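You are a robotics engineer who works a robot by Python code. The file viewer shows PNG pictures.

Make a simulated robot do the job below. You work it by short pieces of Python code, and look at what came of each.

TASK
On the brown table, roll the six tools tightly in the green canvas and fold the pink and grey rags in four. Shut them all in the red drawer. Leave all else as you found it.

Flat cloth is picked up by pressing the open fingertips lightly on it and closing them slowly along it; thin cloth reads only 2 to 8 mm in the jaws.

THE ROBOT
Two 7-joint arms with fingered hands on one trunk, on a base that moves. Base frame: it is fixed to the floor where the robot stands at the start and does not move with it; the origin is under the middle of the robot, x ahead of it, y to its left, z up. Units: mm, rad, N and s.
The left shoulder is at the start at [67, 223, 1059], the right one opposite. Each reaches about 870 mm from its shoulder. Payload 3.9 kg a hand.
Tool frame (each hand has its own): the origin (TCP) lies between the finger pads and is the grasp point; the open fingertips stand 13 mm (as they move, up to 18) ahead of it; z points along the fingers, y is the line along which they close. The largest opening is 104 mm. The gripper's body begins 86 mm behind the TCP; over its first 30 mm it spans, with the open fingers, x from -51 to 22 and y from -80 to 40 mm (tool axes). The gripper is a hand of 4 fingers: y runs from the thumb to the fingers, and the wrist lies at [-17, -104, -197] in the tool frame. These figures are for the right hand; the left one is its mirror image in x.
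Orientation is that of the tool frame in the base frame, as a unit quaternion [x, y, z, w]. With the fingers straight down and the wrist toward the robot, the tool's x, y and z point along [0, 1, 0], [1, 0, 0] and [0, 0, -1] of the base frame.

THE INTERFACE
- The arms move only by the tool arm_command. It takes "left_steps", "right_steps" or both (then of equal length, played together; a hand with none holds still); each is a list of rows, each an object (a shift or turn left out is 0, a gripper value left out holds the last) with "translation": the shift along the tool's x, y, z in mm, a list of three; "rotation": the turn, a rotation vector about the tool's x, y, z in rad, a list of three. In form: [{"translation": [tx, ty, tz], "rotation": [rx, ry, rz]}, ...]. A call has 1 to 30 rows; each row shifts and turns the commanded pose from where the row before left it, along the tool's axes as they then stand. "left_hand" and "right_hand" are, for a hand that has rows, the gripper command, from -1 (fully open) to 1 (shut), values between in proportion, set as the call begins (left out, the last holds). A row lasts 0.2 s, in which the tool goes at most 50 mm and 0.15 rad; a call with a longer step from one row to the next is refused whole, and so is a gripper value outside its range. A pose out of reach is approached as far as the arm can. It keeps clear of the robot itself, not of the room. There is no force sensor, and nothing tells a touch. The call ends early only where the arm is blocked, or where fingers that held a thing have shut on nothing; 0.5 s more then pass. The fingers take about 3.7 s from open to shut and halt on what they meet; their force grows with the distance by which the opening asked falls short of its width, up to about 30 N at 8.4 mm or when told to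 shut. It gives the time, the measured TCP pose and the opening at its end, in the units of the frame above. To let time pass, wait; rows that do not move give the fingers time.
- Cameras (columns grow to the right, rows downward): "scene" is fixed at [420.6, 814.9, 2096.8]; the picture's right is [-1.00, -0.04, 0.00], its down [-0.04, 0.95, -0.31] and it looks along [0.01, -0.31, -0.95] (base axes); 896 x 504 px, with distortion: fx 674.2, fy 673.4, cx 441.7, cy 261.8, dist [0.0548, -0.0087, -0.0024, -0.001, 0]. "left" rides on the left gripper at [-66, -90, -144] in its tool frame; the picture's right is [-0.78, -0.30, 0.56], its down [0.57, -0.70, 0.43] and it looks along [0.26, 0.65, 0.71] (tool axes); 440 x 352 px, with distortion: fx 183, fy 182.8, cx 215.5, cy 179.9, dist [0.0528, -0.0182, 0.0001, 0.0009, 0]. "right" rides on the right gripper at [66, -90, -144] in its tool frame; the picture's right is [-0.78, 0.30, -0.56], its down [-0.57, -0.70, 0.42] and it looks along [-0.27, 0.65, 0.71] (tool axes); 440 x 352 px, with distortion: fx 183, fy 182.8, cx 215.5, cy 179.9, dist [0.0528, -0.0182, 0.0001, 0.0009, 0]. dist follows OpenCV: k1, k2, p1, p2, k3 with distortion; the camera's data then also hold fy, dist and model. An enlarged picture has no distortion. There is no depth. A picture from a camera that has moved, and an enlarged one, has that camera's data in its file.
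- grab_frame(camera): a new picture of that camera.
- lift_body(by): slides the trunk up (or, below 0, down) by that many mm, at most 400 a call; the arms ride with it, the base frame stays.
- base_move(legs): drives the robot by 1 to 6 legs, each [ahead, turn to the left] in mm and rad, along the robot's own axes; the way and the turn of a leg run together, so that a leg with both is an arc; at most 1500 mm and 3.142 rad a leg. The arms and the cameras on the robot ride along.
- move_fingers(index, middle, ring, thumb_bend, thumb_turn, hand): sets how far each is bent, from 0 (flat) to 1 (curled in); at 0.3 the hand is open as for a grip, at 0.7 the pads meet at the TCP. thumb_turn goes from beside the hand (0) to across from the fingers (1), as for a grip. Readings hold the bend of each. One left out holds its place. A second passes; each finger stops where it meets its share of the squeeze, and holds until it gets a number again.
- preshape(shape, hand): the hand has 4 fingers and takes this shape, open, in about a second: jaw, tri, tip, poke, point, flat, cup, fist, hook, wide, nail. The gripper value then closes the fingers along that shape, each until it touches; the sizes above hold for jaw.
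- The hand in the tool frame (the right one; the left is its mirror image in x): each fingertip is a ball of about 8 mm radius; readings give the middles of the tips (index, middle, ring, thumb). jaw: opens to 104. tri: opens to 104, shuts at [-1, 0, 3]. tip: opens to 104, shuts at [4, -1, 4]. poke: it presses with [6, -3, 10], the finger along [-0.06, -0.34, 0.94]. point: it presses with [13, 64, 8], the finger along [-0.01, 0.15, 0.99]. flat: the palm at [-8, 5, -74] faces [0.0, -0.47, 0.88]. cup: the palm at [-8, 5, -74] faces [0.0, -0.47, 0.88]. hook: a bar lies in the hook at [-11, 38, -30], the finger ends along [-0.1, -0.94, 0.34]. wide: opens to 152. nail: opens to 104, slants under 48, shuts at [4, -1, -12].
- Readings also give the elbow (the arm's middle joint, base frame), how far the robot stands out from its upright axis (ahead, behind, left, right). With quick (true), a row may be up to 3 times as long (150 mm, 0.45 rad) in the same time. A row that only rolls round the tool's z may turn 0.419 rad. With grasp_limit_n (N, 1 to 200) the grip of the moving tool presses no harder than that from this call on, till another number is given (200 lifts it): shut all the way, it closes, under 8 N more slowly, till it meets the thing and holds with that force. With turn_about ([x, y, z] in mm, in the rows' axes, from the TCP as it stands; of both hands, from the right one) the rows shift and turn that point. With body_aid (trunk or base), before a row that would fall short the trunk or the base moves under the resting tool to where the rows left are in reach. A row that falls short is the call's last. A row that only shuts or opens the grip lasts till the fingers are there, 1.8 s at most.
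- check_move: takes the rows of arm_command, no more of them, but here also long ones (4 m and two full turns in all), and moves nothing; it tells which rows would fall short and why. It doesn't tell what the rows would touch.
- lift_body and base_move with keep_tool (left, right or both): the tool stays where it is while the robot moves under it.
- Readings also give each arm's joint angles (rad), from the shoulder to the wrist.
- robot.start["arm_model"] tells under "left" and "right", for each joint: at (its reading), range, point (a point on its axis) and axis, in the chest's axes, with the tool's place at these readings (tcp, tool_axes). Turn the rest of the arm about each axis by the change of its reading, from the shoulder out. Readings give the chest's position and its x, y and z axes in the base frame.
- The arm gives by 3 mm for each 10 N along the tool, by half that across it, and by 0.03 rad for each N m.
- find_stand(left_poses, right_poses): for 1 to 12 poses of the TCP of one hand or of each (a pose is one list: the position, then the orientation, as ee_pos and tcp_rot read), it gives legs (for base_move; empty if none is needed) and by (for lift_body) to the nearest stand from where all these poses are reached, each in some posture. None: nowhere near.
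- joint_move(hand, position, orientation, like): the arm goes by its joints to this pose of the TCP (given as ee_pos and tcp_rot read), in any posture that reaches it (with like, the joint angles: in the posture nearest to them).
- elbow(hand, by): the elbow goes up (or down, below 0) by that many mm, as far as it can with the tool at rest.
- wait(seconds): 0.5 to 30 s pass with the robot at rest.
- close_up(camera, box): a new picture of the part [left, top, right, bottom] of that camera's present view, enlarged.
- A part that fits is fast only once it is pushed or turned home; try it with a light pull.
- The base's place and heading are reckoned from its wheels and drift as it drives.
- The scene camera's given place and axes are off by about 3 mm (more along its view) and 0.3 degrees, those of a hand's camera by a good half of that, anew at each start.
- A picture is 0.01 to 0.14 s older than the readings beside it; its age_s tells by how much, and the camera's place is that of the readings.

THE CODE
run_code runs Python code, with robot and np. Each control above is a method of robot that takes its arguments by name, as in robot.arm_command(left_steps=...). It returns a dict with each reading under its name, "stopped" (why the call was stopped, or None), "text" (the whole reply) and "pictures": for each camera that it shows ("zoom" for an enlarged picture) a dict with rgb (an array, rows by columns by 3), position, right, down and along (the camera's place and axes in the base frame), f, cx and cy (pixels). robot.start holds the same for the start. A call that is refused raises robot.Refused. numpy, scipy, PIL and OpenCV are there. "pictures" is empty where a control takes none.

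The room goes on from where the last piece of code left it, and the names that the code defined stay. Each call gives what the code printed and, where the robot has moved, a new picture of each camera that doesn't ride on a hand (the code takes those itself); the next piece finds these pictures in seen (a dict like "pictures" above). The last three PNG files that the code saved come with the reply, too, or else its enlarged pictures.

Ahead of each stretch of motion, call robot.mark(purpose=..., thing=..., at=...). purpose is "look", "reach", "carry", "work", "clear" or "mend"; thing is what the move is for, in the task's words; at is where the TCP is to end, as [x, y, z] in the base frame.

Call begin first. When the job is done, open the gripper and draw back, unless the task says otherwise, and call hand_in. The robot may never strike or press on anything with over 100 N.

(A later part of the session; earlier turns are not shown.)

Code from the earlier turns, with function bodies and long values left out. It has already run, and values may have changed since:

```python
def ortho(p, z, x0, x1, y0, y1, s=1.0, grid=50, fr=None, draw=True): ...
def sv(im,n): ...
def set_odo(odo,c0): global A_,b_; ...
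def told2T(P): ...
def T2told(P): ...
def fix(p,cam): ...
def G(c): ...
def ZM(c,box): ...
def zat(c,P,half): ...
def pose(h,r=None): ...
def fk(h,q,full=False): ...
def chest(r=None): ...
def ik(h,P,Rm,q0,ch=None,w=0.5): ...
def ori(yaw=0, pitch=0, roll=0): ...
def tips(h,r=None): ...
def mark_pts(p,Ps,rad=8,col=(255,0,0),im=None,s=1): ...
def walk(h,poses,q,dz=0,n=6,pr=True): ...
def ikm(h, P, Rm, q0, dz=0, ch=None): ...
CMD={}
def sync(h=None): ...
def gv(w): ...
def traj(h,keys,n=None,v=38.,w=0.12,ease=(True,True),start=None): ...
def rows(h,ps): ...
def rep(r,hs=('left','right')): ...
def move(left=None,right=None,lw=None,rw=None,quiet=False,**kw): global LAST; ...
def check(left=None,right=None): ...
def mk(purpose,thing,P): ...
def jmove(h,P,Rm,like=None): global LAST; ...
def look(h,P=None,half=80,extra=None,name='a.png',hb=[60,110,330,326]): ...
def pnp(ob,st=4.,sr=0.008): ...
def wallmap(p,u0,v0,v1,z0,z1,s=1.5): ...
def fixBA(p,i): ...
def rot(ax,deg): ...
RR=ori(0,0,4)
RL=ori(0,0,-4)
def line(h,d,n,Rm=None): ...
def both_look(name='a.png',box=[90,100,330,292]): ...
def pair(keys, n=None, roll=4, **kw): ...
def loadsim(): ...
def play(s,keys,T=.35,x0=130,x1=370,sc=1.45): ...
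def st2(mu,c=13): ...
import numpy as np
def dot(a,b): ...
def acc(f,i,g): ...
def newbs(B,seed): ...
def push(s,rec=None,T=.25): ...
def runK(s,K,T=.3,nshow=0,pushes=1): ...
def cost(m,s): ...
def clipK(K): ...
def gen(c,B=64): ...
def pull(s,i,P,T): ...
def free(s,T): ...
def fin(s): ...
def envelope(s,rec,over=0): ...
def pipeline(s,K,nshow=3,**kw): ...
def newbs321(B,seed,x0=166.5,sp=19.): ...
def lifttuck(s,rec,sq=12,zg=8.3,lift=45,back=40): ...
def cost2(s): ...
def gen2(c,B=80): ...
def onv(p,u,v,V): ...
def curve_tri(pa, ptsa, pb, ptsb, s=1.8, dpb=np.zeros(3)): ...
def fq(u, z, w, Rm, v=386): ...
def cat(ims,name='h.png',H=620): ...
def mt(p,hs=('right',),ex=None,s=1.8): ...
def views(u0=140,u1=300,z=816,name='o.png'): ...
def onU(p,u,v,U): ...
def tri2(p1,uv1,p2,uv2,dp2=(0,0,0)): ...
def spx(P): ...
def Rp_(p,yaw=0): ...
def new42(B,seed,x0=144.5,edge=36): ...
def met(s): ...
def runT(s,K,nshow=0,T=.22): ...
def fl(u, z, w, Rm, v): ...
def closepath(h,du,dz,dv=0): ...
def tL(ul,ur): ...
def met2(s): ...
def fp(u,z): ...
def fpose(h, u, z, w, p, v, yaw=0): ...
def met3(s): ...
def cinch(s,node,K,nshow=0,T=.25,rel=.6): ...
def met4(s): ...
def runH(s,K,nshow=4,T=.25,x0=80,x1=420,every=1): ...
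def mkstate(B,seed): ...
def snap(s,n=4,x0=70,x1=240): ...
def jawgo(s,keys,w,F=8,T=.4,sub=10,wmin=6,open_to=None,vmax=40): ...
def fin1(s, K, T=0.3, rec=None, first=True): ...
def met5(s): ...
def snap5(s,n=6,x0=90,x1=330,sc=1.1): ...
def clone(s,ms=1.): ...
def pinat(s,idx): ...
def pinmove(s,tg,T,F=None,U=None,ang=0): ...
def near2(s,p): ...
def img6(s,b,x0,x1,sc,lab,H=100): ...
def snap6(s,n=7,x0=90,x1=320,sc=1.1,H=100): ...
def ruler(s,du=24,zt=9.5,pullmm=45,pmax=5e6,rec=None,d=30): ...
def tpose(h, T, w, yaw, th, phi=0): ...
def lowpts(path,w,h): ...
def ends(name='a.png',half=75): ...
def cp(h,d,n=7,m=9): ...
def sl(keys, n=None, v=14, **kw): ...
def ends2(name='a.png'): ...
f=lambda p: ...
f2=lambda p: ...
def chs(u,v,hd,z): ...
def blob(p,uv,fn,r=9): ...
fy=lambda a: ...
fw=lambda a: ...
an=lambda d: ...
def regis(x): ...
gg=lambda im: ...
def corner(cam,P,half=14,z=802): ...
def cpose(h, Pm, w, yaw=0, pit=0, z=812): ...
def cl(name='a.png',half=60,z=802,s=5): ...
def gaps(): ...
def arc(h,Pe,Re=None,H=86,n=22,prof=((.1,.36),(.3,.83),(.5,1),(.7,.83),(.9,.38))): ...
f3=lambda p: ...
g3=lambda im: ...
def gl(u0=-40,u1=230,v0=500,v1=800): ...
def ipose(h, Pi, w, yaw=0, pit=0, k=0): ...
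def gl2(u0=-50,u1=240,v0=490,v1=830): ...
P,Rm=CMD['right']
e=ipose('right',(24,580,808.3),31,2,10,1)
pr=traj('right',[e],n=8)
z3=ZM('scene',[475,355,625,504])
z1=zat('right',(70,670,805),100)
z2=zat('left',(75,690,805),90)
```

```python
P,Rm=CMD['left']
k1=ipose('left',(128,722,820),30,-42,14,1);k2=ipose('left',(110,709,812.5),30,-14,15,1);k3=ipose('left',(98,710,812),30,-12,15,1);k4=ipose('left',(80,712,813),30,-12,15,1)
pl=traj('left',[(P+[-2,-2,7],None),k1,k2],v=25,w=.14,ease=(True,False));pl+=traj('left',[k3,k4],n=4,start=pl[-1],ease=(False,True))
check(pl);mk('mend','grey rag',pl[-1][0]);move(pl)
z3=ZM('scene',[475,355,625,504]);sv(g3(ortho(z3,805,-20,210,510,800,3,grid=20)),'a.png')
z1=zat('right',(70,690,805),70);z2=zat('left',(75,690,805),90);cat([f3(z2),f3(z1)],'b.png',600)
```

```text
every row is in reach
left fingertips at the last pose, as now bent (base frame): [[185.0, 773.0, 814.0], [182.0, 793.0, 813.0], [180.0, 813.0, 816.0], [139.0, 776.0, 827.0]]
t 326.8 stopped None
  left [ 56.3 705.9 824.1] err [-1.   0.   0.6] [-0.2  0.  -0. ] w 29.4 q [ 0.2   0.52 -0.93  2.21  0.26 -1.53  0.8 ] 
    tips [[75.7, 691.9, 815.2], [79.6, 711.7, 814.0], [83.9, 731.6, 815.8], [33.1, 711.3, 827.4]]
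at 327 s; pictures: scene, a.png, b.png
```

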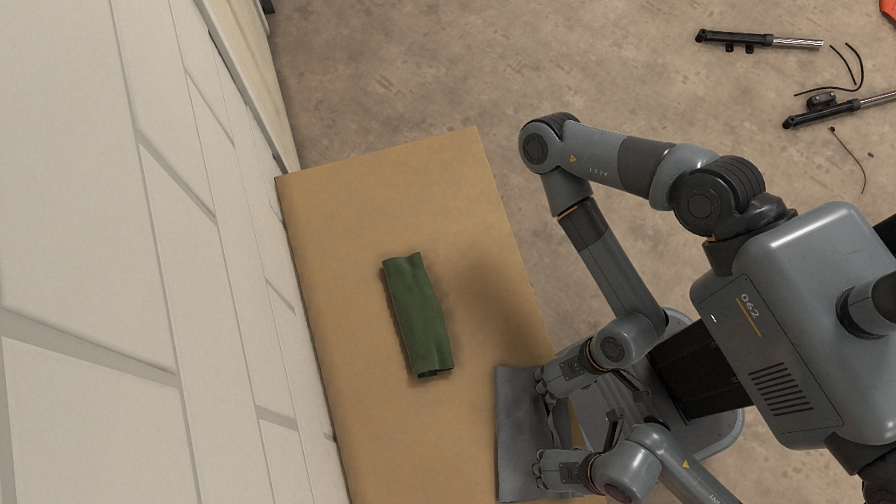

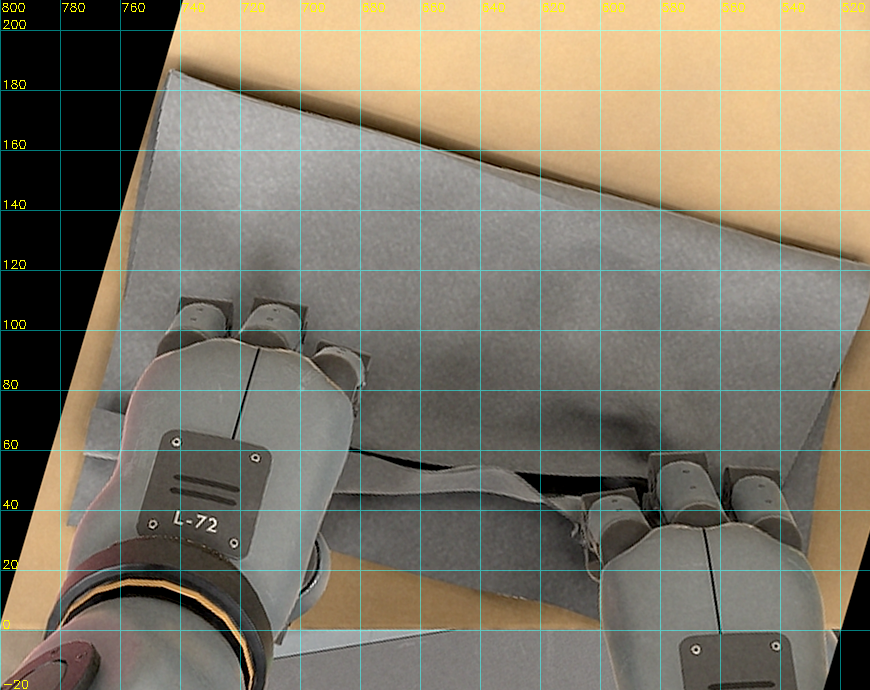

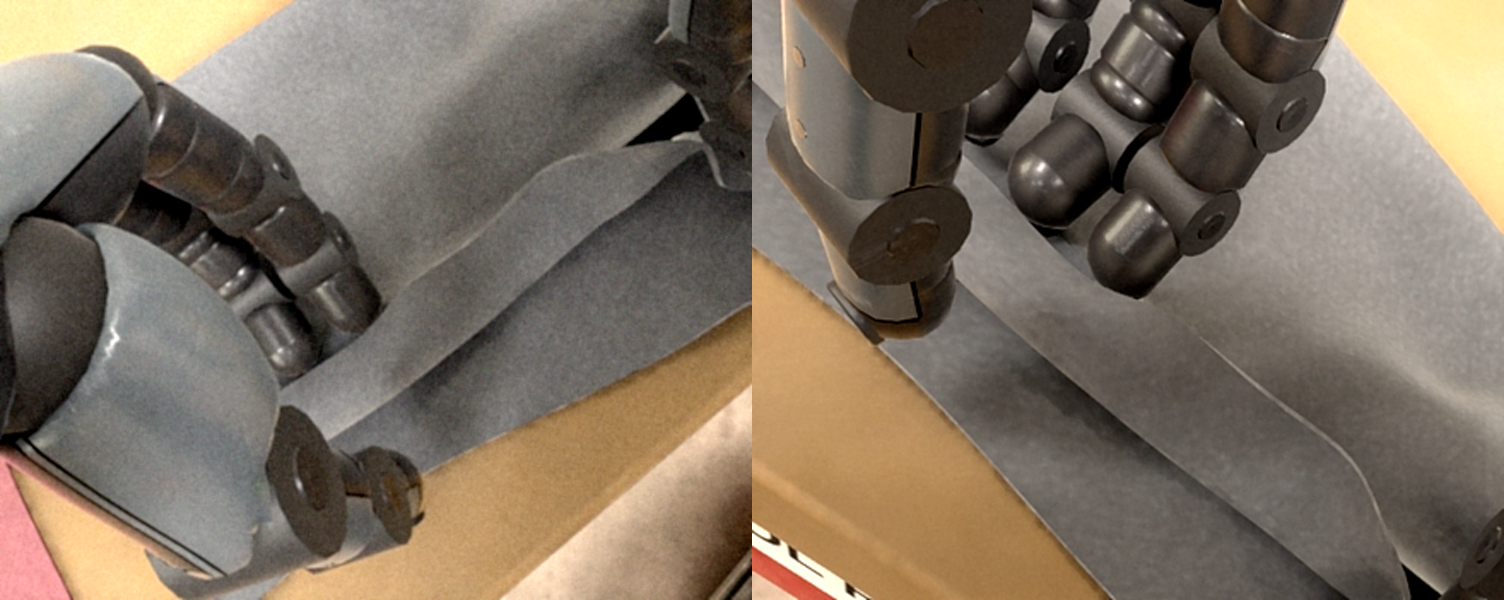

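```python
ks=[ipose('left',p,30,-12,15,1) for p in [(76,713,819),(69,714,823),(60,716,824.5)]]
pl=traj('left',ks,n=5);move(pl)
def lk(P=(60,690,805)):
    z3=ZM('scene',[475,355,625,504]);sv(g3(ortho(z3,805,-20,210,510,800,3,grid=20)),'a.png')
    z1=zat('right',P,70);z2=zat('left',P,90);cat([f3(z2),f3(z1)],'b.png',600)
lk()
```

```text
t 328.3 stopped None
  left [ 36.4 710.3 834.7] err [-0.9  0.4 -0.3] [-0.2  0.  -0. ] w 29.4 q [ 0.16  0.55 -0.94  2.29  0.24 -1.57  0.81] 
    tips [[55.8, 696.3, 825.8], [59.7, 716.1, 824.6], [64.0, 736.0, 826.4], [13.1, 715.7, 838.0]]
at 328 s; pictures: scene, a.png, b.png
```

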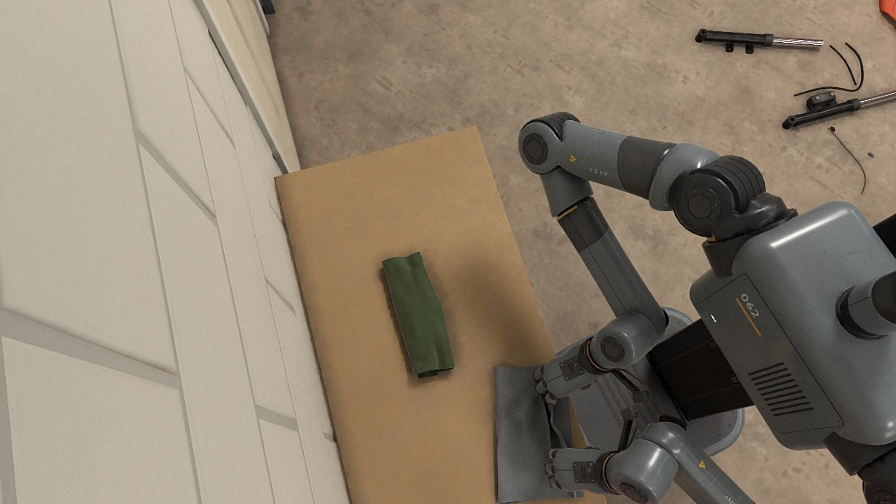

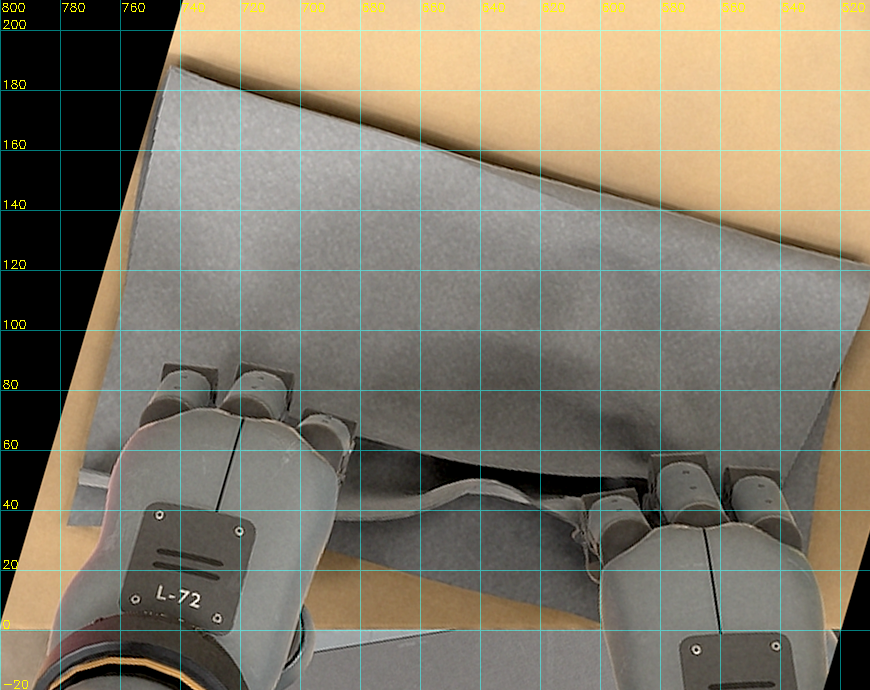

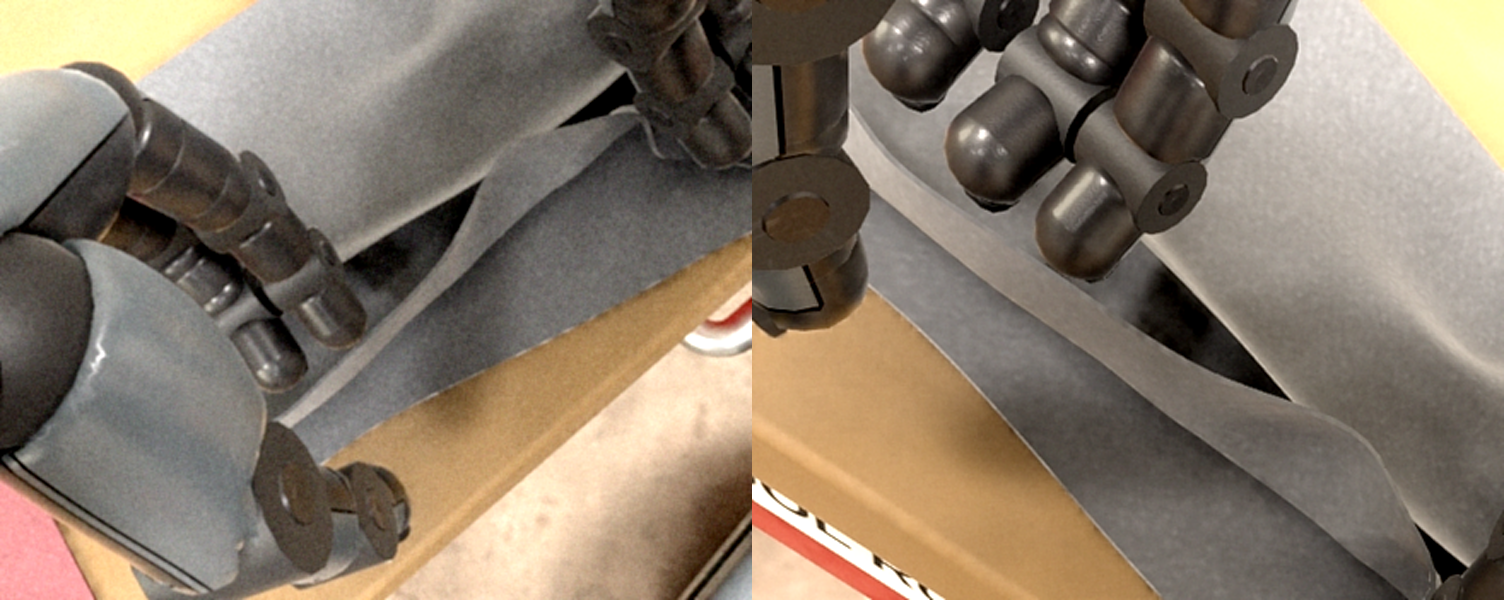

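```python
ks=[ipose('left',p,30,-12,15,1) for p in [(61,717,816),(55,718,812.5),(42,720,811.5),(30,722,811)]]
pl=traj('left',ks,n=7);move(pl);lk((40,680,805))
```

```text
t 329.9 stopped None
  left [  7.3 715.7 822.2] err [ 0.  -0.2  0.7] [-0.1 -0.1 -0.1] w 29.4 q [ 0.08  0.61 -0.97  2.34  0.17 -1.52  0.82] 
    tips [[26.7, 701.7, 813.3], [30.6, 721.5, 812.1], [34.9, 741.4, 814.0], [-16.0, 721.1, 825.5]]
at 330 s; pictures: scene, a.png, b.png
```

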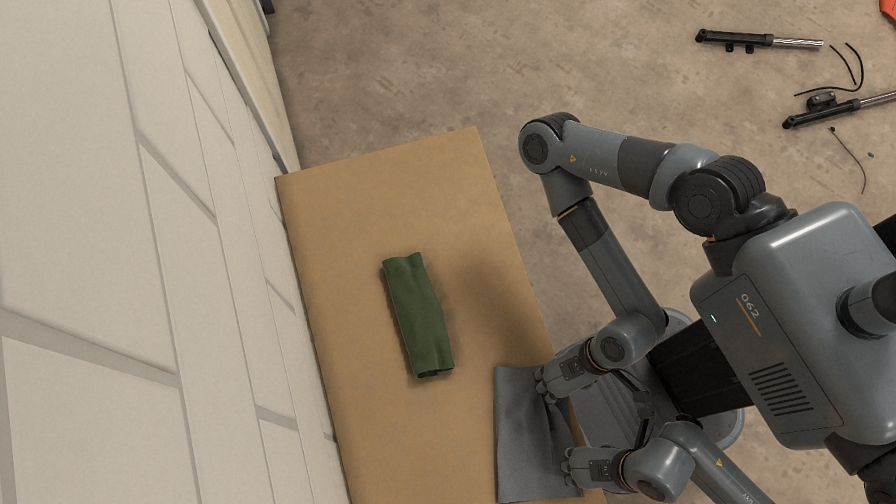

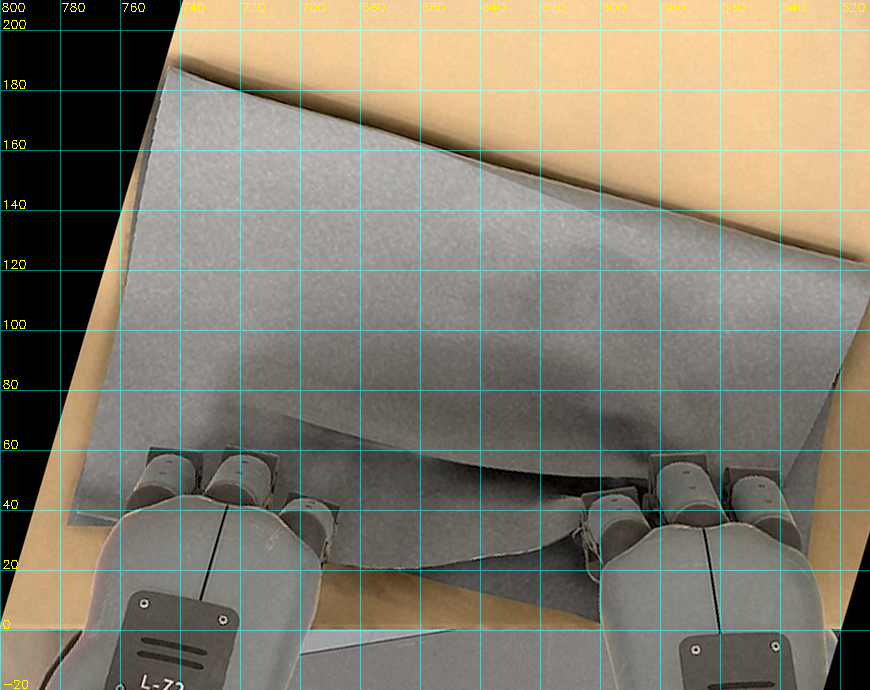

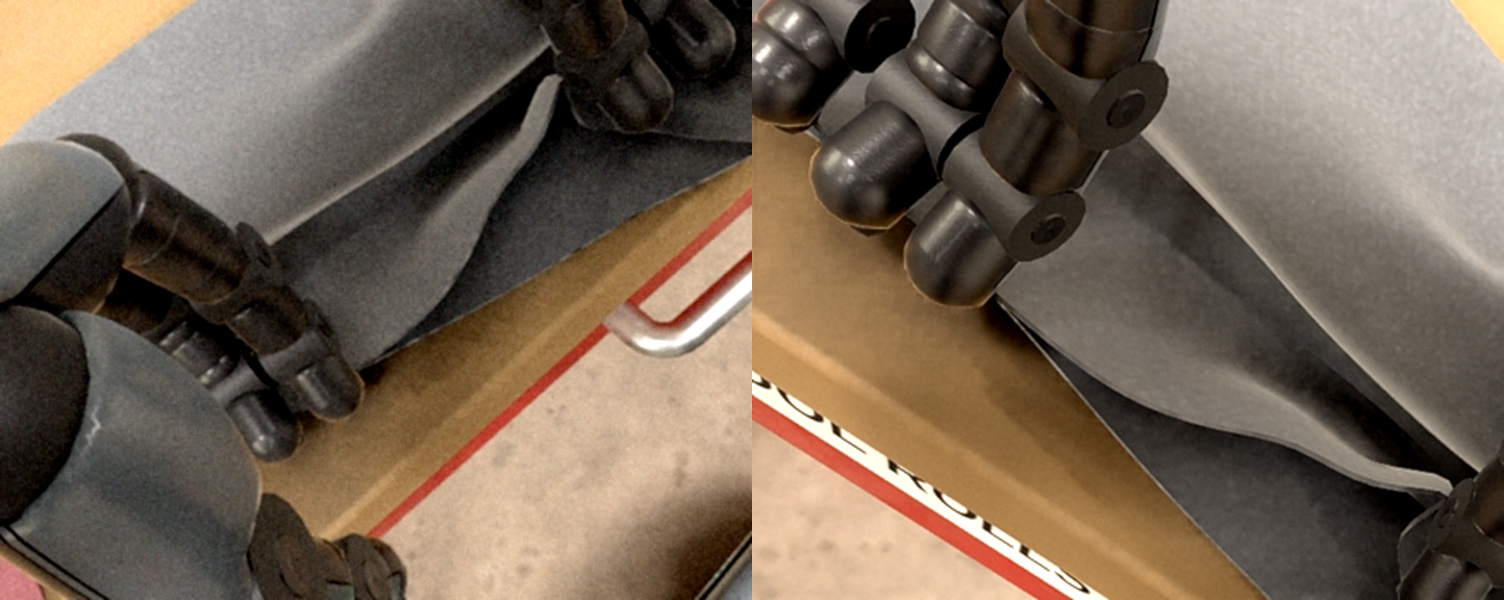

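```python
P,Rm=CMD['right'];pr=traj('right',[(P+[-3,-5,8],None),(P+[0,-8,26],None),(P+[14,6,34],rot('z',8)@Rm)],n=9)
e=ipose('left',(122,660,828),30,-65,10,1)
P,Rm=CMD['left'];pl=traj('left',[(P+[0,2,14],None),((70,715,850),rot('z',-35)@rot('y',12)@RL),e],n=9)
check(pl,pr);mk('mend','grey rag',pr[-1][0]);move(pl,pr);lk((40,620,805))
```

```text
every row is in reach
left fingertips at the last pose, as now bent (base frame): [[226.0, 745.0, 830.0], [239.0, 759.0, 828.0], [254.0, 773.0, 831.0], [199.0, 784.0, 838.0]]
right fingertips at the last pose, as now bent (base frame): [[177.0, 680.0, 844.0], [186.0, 663.0, 843.0], [197.0, 645.0, 844.0], [141.0, 649.0, 854.0]]
t 332.0 stopped None
  left [102.9 675.8 837.4] err [-0.2  0.5  0.7] [0.1 0.  0.1] w 29.4 q [ 0.51  0.57 -0.92  2.03  0.87 -1.33 -0.06] 
    tips [[103.8, 651.2, 830.4], [122.0, 659.9, 829.2], [140.4, 668.8, 831.0], [93.1, 697.7, 838.7]]
  right [ 15.5 595.3 851.1] err [ 0.2 -0.6  0. ] [0.2 0.2 0.1] w 32.7 q [-0.09  0.67 -0.95  2.49 -0.08 -1.59  1.08] 
    tips [[35.6, 608.6, 843.1], [39.1, 588.0, 843.5], [42.5, 569.2, 843.8], [-8.5, 591.1, 853.5]]
at 332 s; pictures: scene, a.png, b.png
```

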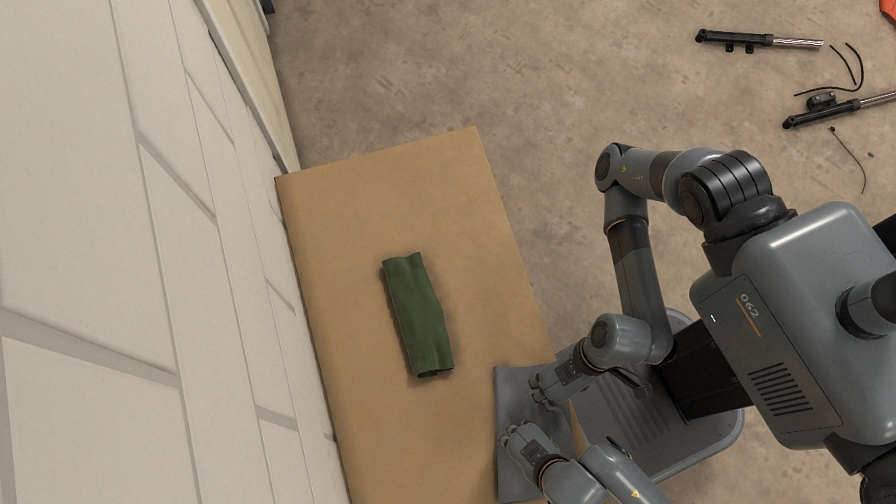

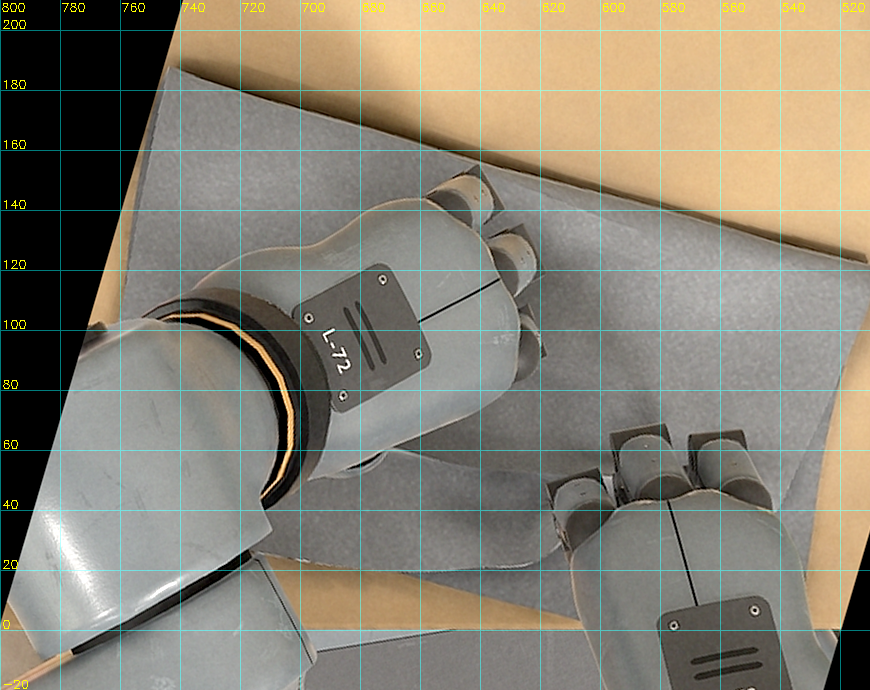

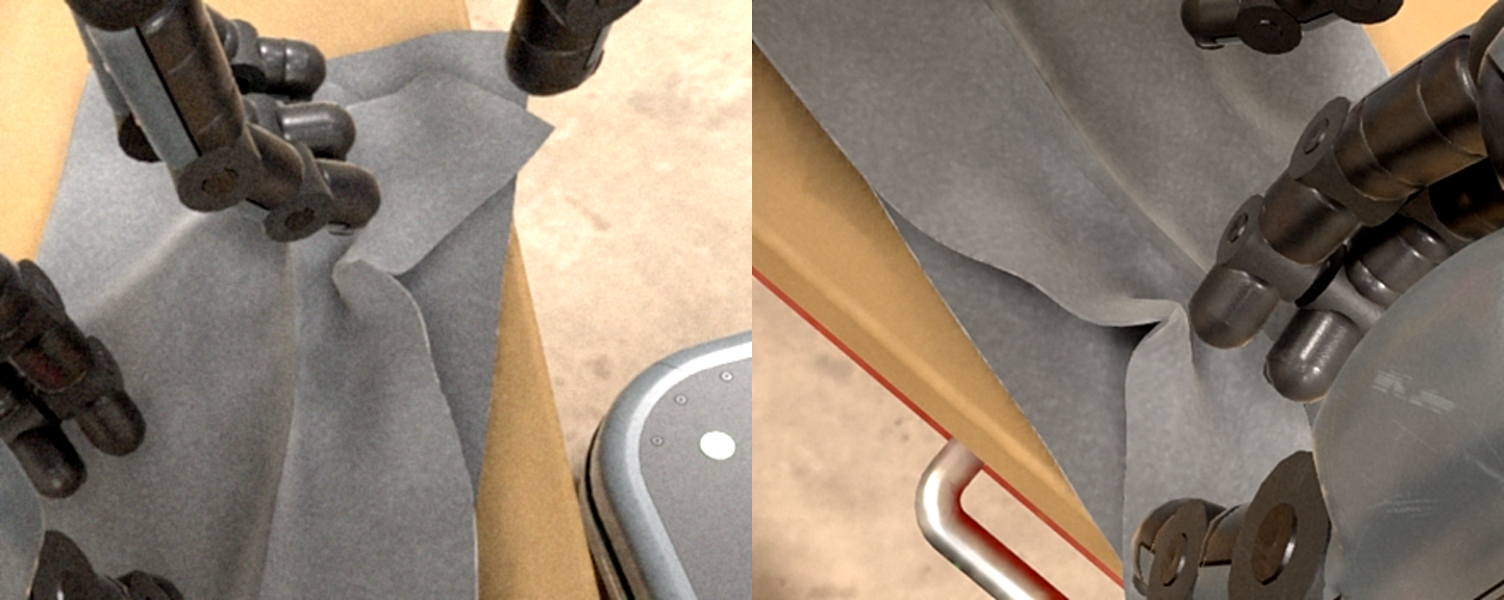

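```python
zl=zat('left',(15,585,803),60);zr=zat('right',(15,585,803),90);z3=ZM('scene',[500,350,620,450])
sv(np.hstack([g3(ortho(p,z,-50,100,500,660,3.8,grid=10)) for p,z in ((zl,801),(zr,803),(z3,803))]),'a.png')
```

```text
at 332 s; pictures: a.png
```

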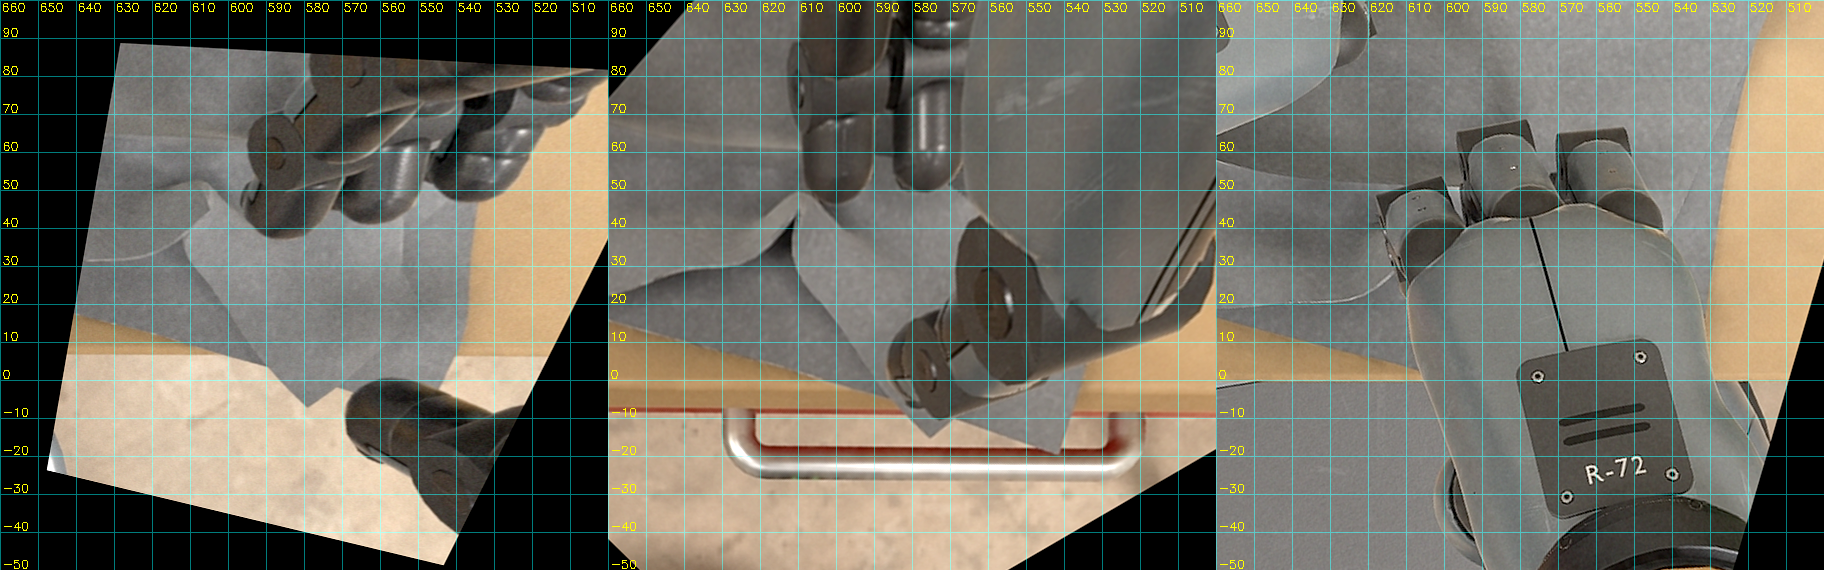

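```python
e=ipose('left',(64,690,807.3),30,-68,10,1)
pl=traj('left',[(e[0]+[6,-3,16],e[1]),e],n=7)
e2=ipose('right',(21,574,808.5),32,-18,10,1)
pr=traj('right',[(e2[0]+[0,0,14],e2[1]),e2],n=7)
check(pl,pr);mk('mend','grey rag',e2[0]);move(pl,pr)
```

```text
every row is in reach
left fingertips at the last pose, as now bent (base frame): [[160.0, 753.0, 809.0], [175.0, 767.0, 807.0], [190.0, 780.0, 810.0], [136.0, 794.0, 817.0]]
right fingertips at the last pose, as now bent (base frame): [[174.0, 662.0, 811.0], [174.0, 642.0, 810.0], [175.0, 622.0, 811.0], [128.0, 651.0, 820.0]]
t 333.9 stopped None
  left [ 45.5 706.4 815.6] err [-0.4  0.2 -0.4] [ 0.1 -0.2  0.2] w 29.4 q [ 0.35  0.71 -0.93  2.2   0.83 -1.28 -0.12] 
    tips [[45.2, 681.8, 808.6], [63.8, 691.8, 807.1], [82.5, 697.5, 809.4], [36.8, 728.8, 816.8]]
  right [  2.8 591.  818.8] err [ 0.2 -0.2  1.4] [-0.   0.   0.1] w 32.7 q [-0.18  0.52 -1.02  2.35 -0.37 -1.72  1.47] 
    tips [[26.8, 593.3, 810.8], [20.3, 573.4, 811.3], [14.4, 555.3, 811.8], [-20.3, 598.6, 821.2]]
at 334 s; pictures: scene
```

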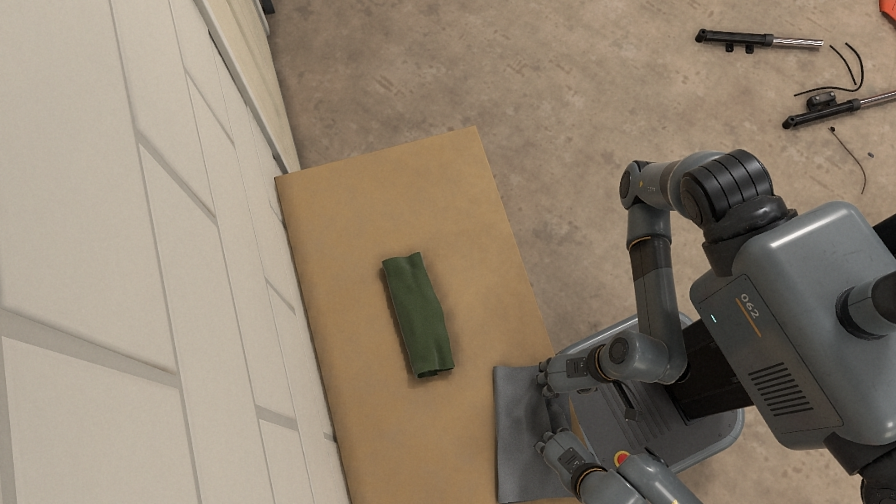

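```python
move(line('left',(0,0,-3),2),None)
```

```text
t 334.6 stopped None
  left [ 45.8 706.1 814.4] err [-0.1 -0.2  1.4] [ 0.1 -0.3  0.2] w 29.7 q [ 0.35  0.71 -0.93  2.2   0.83 -1.27 -0.12] 
    tips [[45.3, 682.9, 808.3], [63.5, 690.6, 806.7], [82.9, 697.2, 808.3], [37.1, 728.5, 815.6]]
at 335 s; pictures: scene
```

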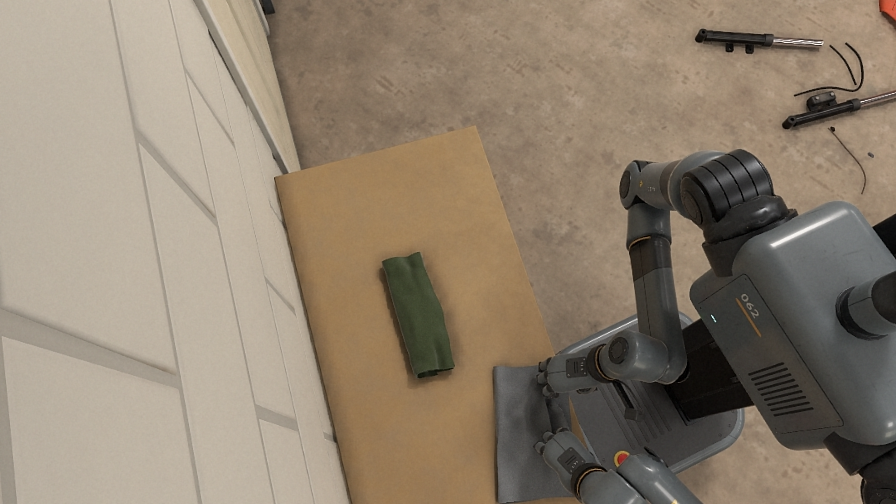

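```python
e2=ipose('right',(14,553,808.9),32,10,10,1)
pr=traj('right',[e2],n=7);move(None,pr)
def lk2():
    zl=zat('left',(30,590,803),75);zr=zat('right',(30,590,803),110);z3=ZM('scene',[490,350,630,460])
    sv(np.hstack([g3(ortho(p,z,-50,130,490,690,3,grid=20)) for p,z in ((zl,801),(zr,803),(z3,803))]),'a.png');cat([f3(zl),f3(zr)],'b.png',560)
lk2()
```

```text
t 336.6 stopped None
  right [ -9.9 559.  819.2] err [ 0.5 -0.5  1.4] [ 0.1 -0.4  0. ] w 32.7 q [-0.26  0.82 -0.93  2.51 -0.16 -1.39  1.11] 
    tips [[9.7, 572.2, 811.8], [14.2, 552.2, 809.6], [17.1, 532.9, 812.3], [-33.9, 554.9, 821.4]]
at 337 s; pictures: scene, a.png, b.png
```

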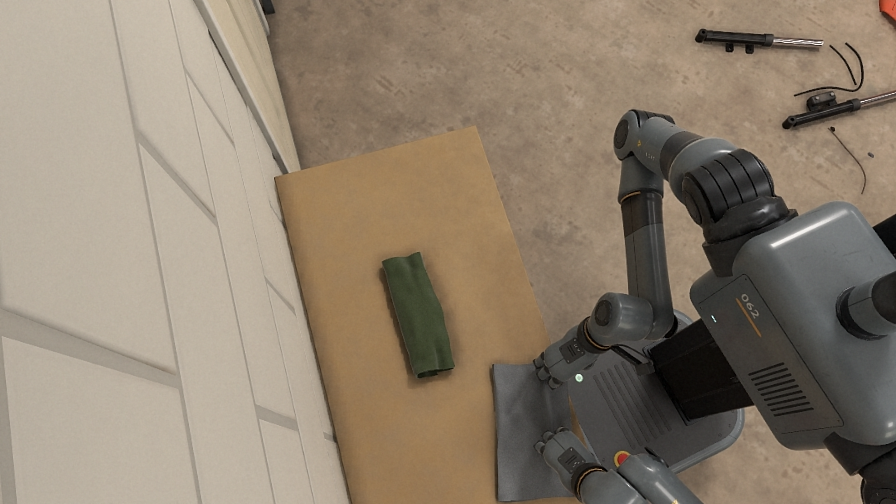

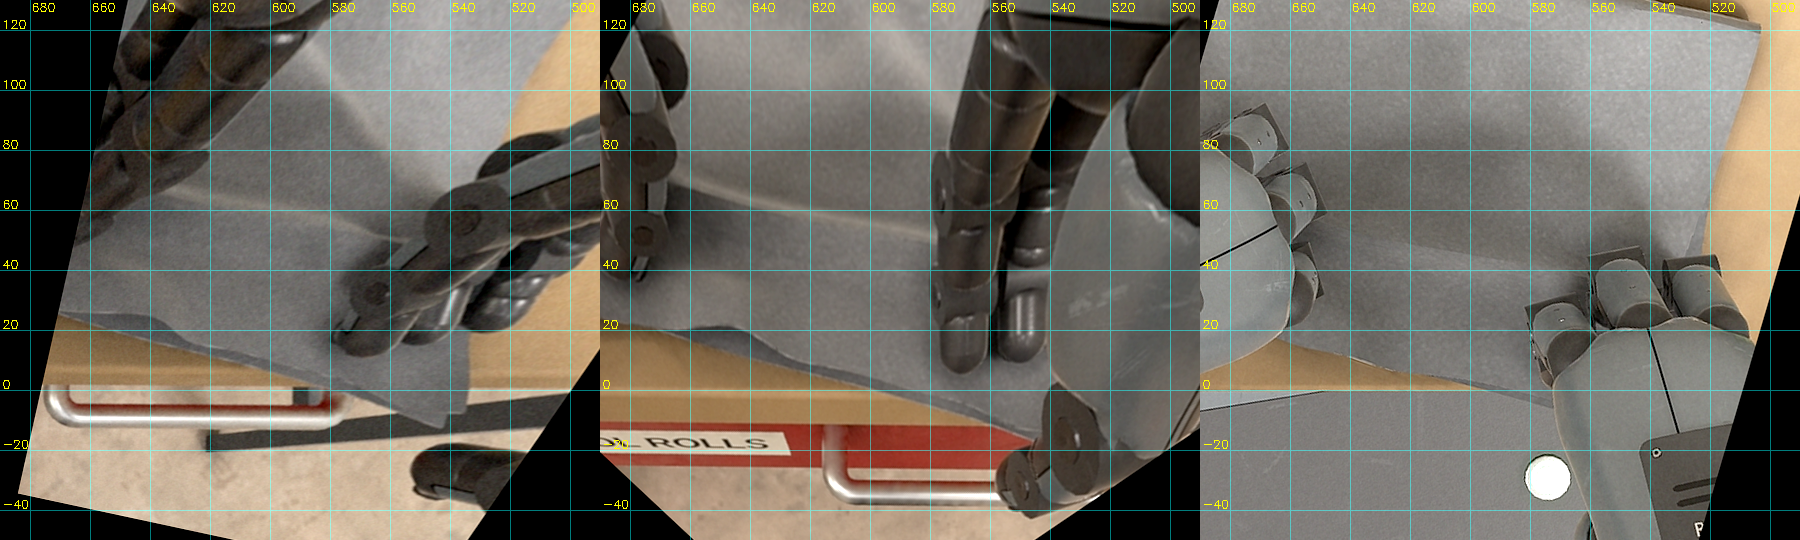

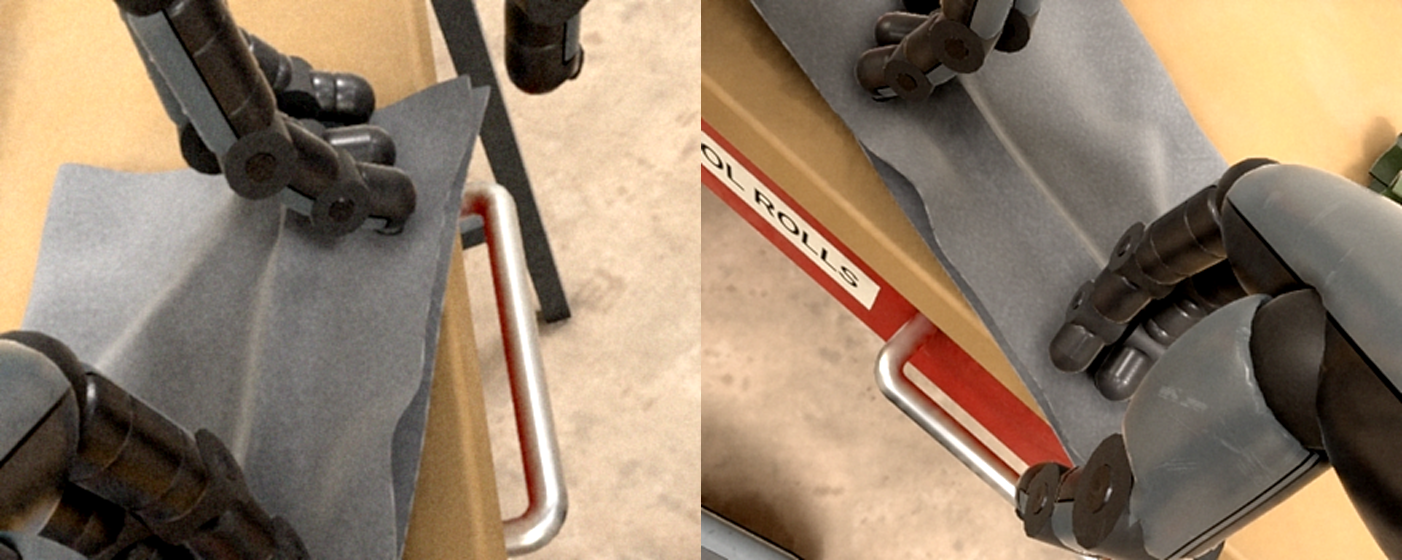

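```python
def flat(h,P,yaw,pit=-1.0):
    return (np.array(P,float),rot('z',yaw)@rot('y',pit)@(RR if h=='right' else RL))
e=flat('right',(85,640,814),76)
P,Rm=CMD['right'];pr=traj('right',[(P+[3,2,16],None),((50,595,856),flat('right',(0,0,0),42)[1]),(e[0]+[0,0,20],e[1]),e],v=35,w=.135)
P,Rm=CMD['left'];pl=traj('left',[(P+[0,4,18],None),((55,790,868),flat('left',(0,0,0),-50)[1]),((50,850,880),flat('left',(0,0,0),-35,-15)[1])],n=9)
print(len(pr));check(pl,pr);mk('reach','grey rag',e[0]);move(pl,pr,rw=76,lw=34)
z3=ZM('scene',[475,340,645,504]);sv(g3(ortho(z3,805,-40,230,490,800,2.5,grid=20)),'a.png');print(tips('right').round(1))
```

```text
12
right hand would fall short: row 2 (row 2: the arm would meet the robot's body; short by 18.0 mm and 0.07 rad; another posture of the arm reaches the last pose; with body_aid the robot looks for a place from which the rows are in reach)
left fingertips at the last pose, as now bent (base frame): [[126.0, 897.0, 883.0], [131.0, 916.0, 881.0], [136.0, 936.0, 884.0], [84.0, 917.0, 871.0]]
right fingertips at the last pose, as now bent (base frame): [[201.0, 747.0, 811.0], [220.0, 752.0, 810.0], [240.0, 753.0, 811.0], [215.0, 703.0, 812.0]]
t 337.5 stopped None
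  left [ 47.7 729.8 847.5] err [  -2.3 -120.2  -32.5] [ 18.   15.1 -29.2] w 33.7 q [ 0.32  0.79 -0.82  2.3   0.9  -1.29 -0.09] 
    tips [[50.3, 704.3, 840.4], [67.9, 712.4, 839.7], [86.3, 721.8, 841.5], [36.6, 753.0, 848.4]]
  right [ -5.1 560.9 833. ] err [-90.1 -79.1  19. ] [ -7.5   8.1 -65.1] w 74.6 q [-0.42  0.55 -0.81  2.51 -0.23 -1.44  0.81] 
    tips [[35.9, 580.2, 822.2], [40.8, 558.4, 820.8], [44.2, 537.1, 821.7], [-50.2, 553.3, 838.0]]
[[ 35.9 580.2 822.2]
 [ 40.8 558.4 820.8]
 [ 44.2 537.1 821.7]
 [-50.2 553.3 838. ]]
at 337 s; pictures: scene, a.png
```

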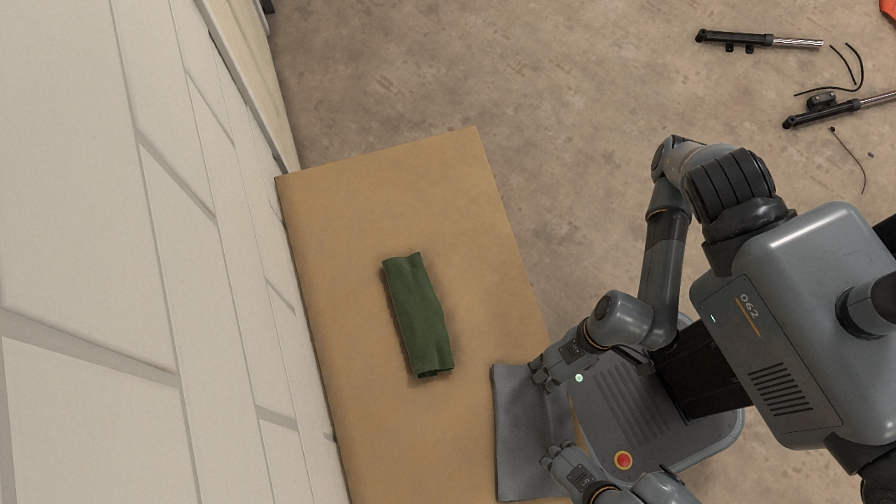

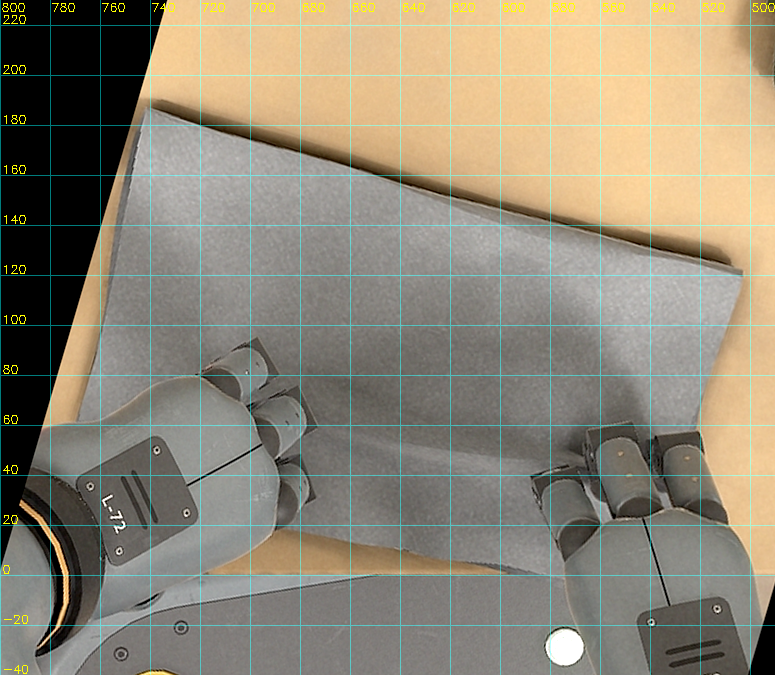

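```python
def ok(l=None,r=None):
    n=max(len(l or []),len(r or []));a={}
    if l: a['left_steps']=rows('left',list(l)+[l[-1]]*(n-len(l)))
    if r: a['right_steps']=rows('right',list(r)+[r[-1]]*(n-len(r)))
    t=robot.check_move(**a)['text'];g=t.startswith('every row')
    if not g: print('CHECK:',t.split('\n')[0][:300], '|', t.split('\n')[1][:200] if 'short' in t.split('\n')[1] else '')
    return g
def go(l=None,r=None,**kw):
    if not ok(l,r): return None
    return move(l,r,**kw)
sync()
P,Rm=CMD['right'];pr=traj('right',[(P+[22,18,8],rot('z',4)@Rm),((70,618,846),flat('right',(0,0,0),42)[1]),(e[0]+[0,0,20],e[1]),e],v=35,w=.135)
pl=traj('left',[((55,790,868),flat('left',(0,0,0),-50)[1]),((50,850,880),flat('left',(0,0,0),-35,-15)[1])],n=8)
print(len(pr));r=go(pl,pr,rw=76,lw=34);print(tips('right').round(1))
```

```text
12
t 340.1 stopped None
  left [ 50.2 850.1 880. ] err [0.2 0.1 0. ] [ 0.3 -0.3 -0.3] w 33.3 q [-0.39  0.98 -0.24  2.48  0.87 -0.73 -0.09] 
    tips [[64.0, 828.6, 882.4], [77.2, 844.1, 882.5], [88.1, 861.7, 884.0], [30.6, 863.9, 870.6]]
  right [ 84.6 641.5 815.1] err [-0.4  1.5  1.1] [0.1 0.1 0.4] w 74.6 q [ 0.16  0.74 -0.74  2.2   0.84 -1.08 -0.19] 
    tips [[84.1, 688.1, 812.5], [106.1, 683.8, 811.2], [126.9, 678.0, 812.1], [73.3, 595.6, 811.1]]
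[[ 84.1 688.1 812.5]
 [106.1 683.8 811.2]
 [126.9 678.  812.1]
 [ 73.3 595.6 811.1]]
at 340 s; pictures: scene
```

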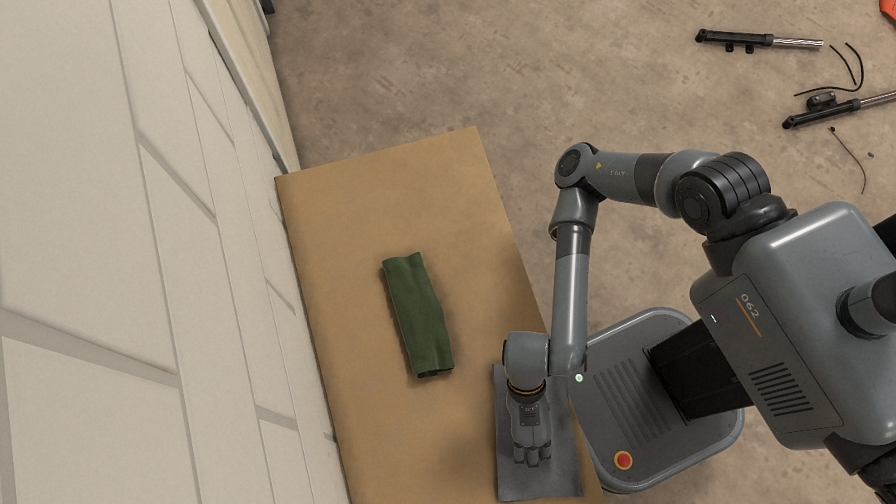

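```python
r=go(None,line('right',(0,0,-2.8),2));print(tips('right').round(1))
z0=CMD['right'][0][2]
pr=traj('right',[flat('right',(120,642,z0),66),flat('right',(146,644,z0),40),flat('right',(142,647,z0),14),flat('right',(122,648,z0),0)],v=20,w=.1)
print(len(pr),ok(None,pr))
```

```text
t 340.7 stopped None
  right [ 84.7 641.9 814.3] err [-0.3  1.9  3.1] [ 0.2 -0.1  0.4] w 74.6 q [ 0.16  0.74 -0.74  2.2   0.84 -1.08 -0.2 ] 
    tips [[84.3, 688.4, 811.9], [105.2, 683.7, 811.9], [127.0, 678.3, 811.6], [73.5, 596.0, 810.2]]
[[ 84.3 688.4 811.9]
 [105.2 683.7 811.9]
 [127.  678.3 811.6]
 [ 73.5 596.  810.2]]
16 True
at 341 s; pictures: scene
```

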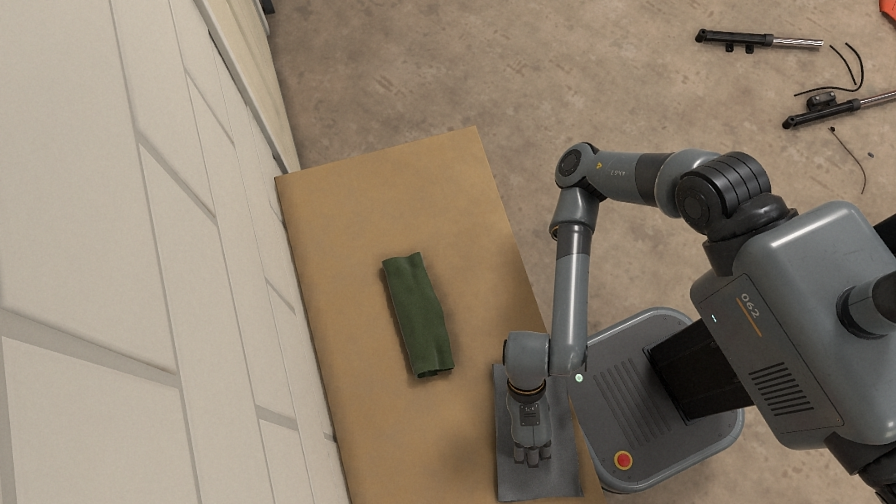

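```python
mk('work','grey rag',pr[-1][0]);move(None,pr[:8])
def gs(name='a.png',u0=-50,u1=310,v0=480,v1=820):
    z3=ZM('scene',[400,330,660,504]);b=G('left');a=G('right')
    sv(np.hstack([g3(ortho(p,803,u0,u1,v0,v1,1.7,grid=20)) for p in (z3,b,a)]),name)
gs()
```

```text
t 342.9 stopped None
  right [145.4 647.3 815.1] err [-0.6  3.1  3.9] [ 0.  -0.   0.8] w 65.3 q [ 0.08  0.5  -0.72  2.1   0.25 -1.15  0.41] 
    tips [[167.5, 678.8, 812.7], [182.8, 663.4, 811.0], [191.9, 643.5, 812.3], [112.7, 620.8, 811.5]]
at 343 s; pictures: scene, a.png
```

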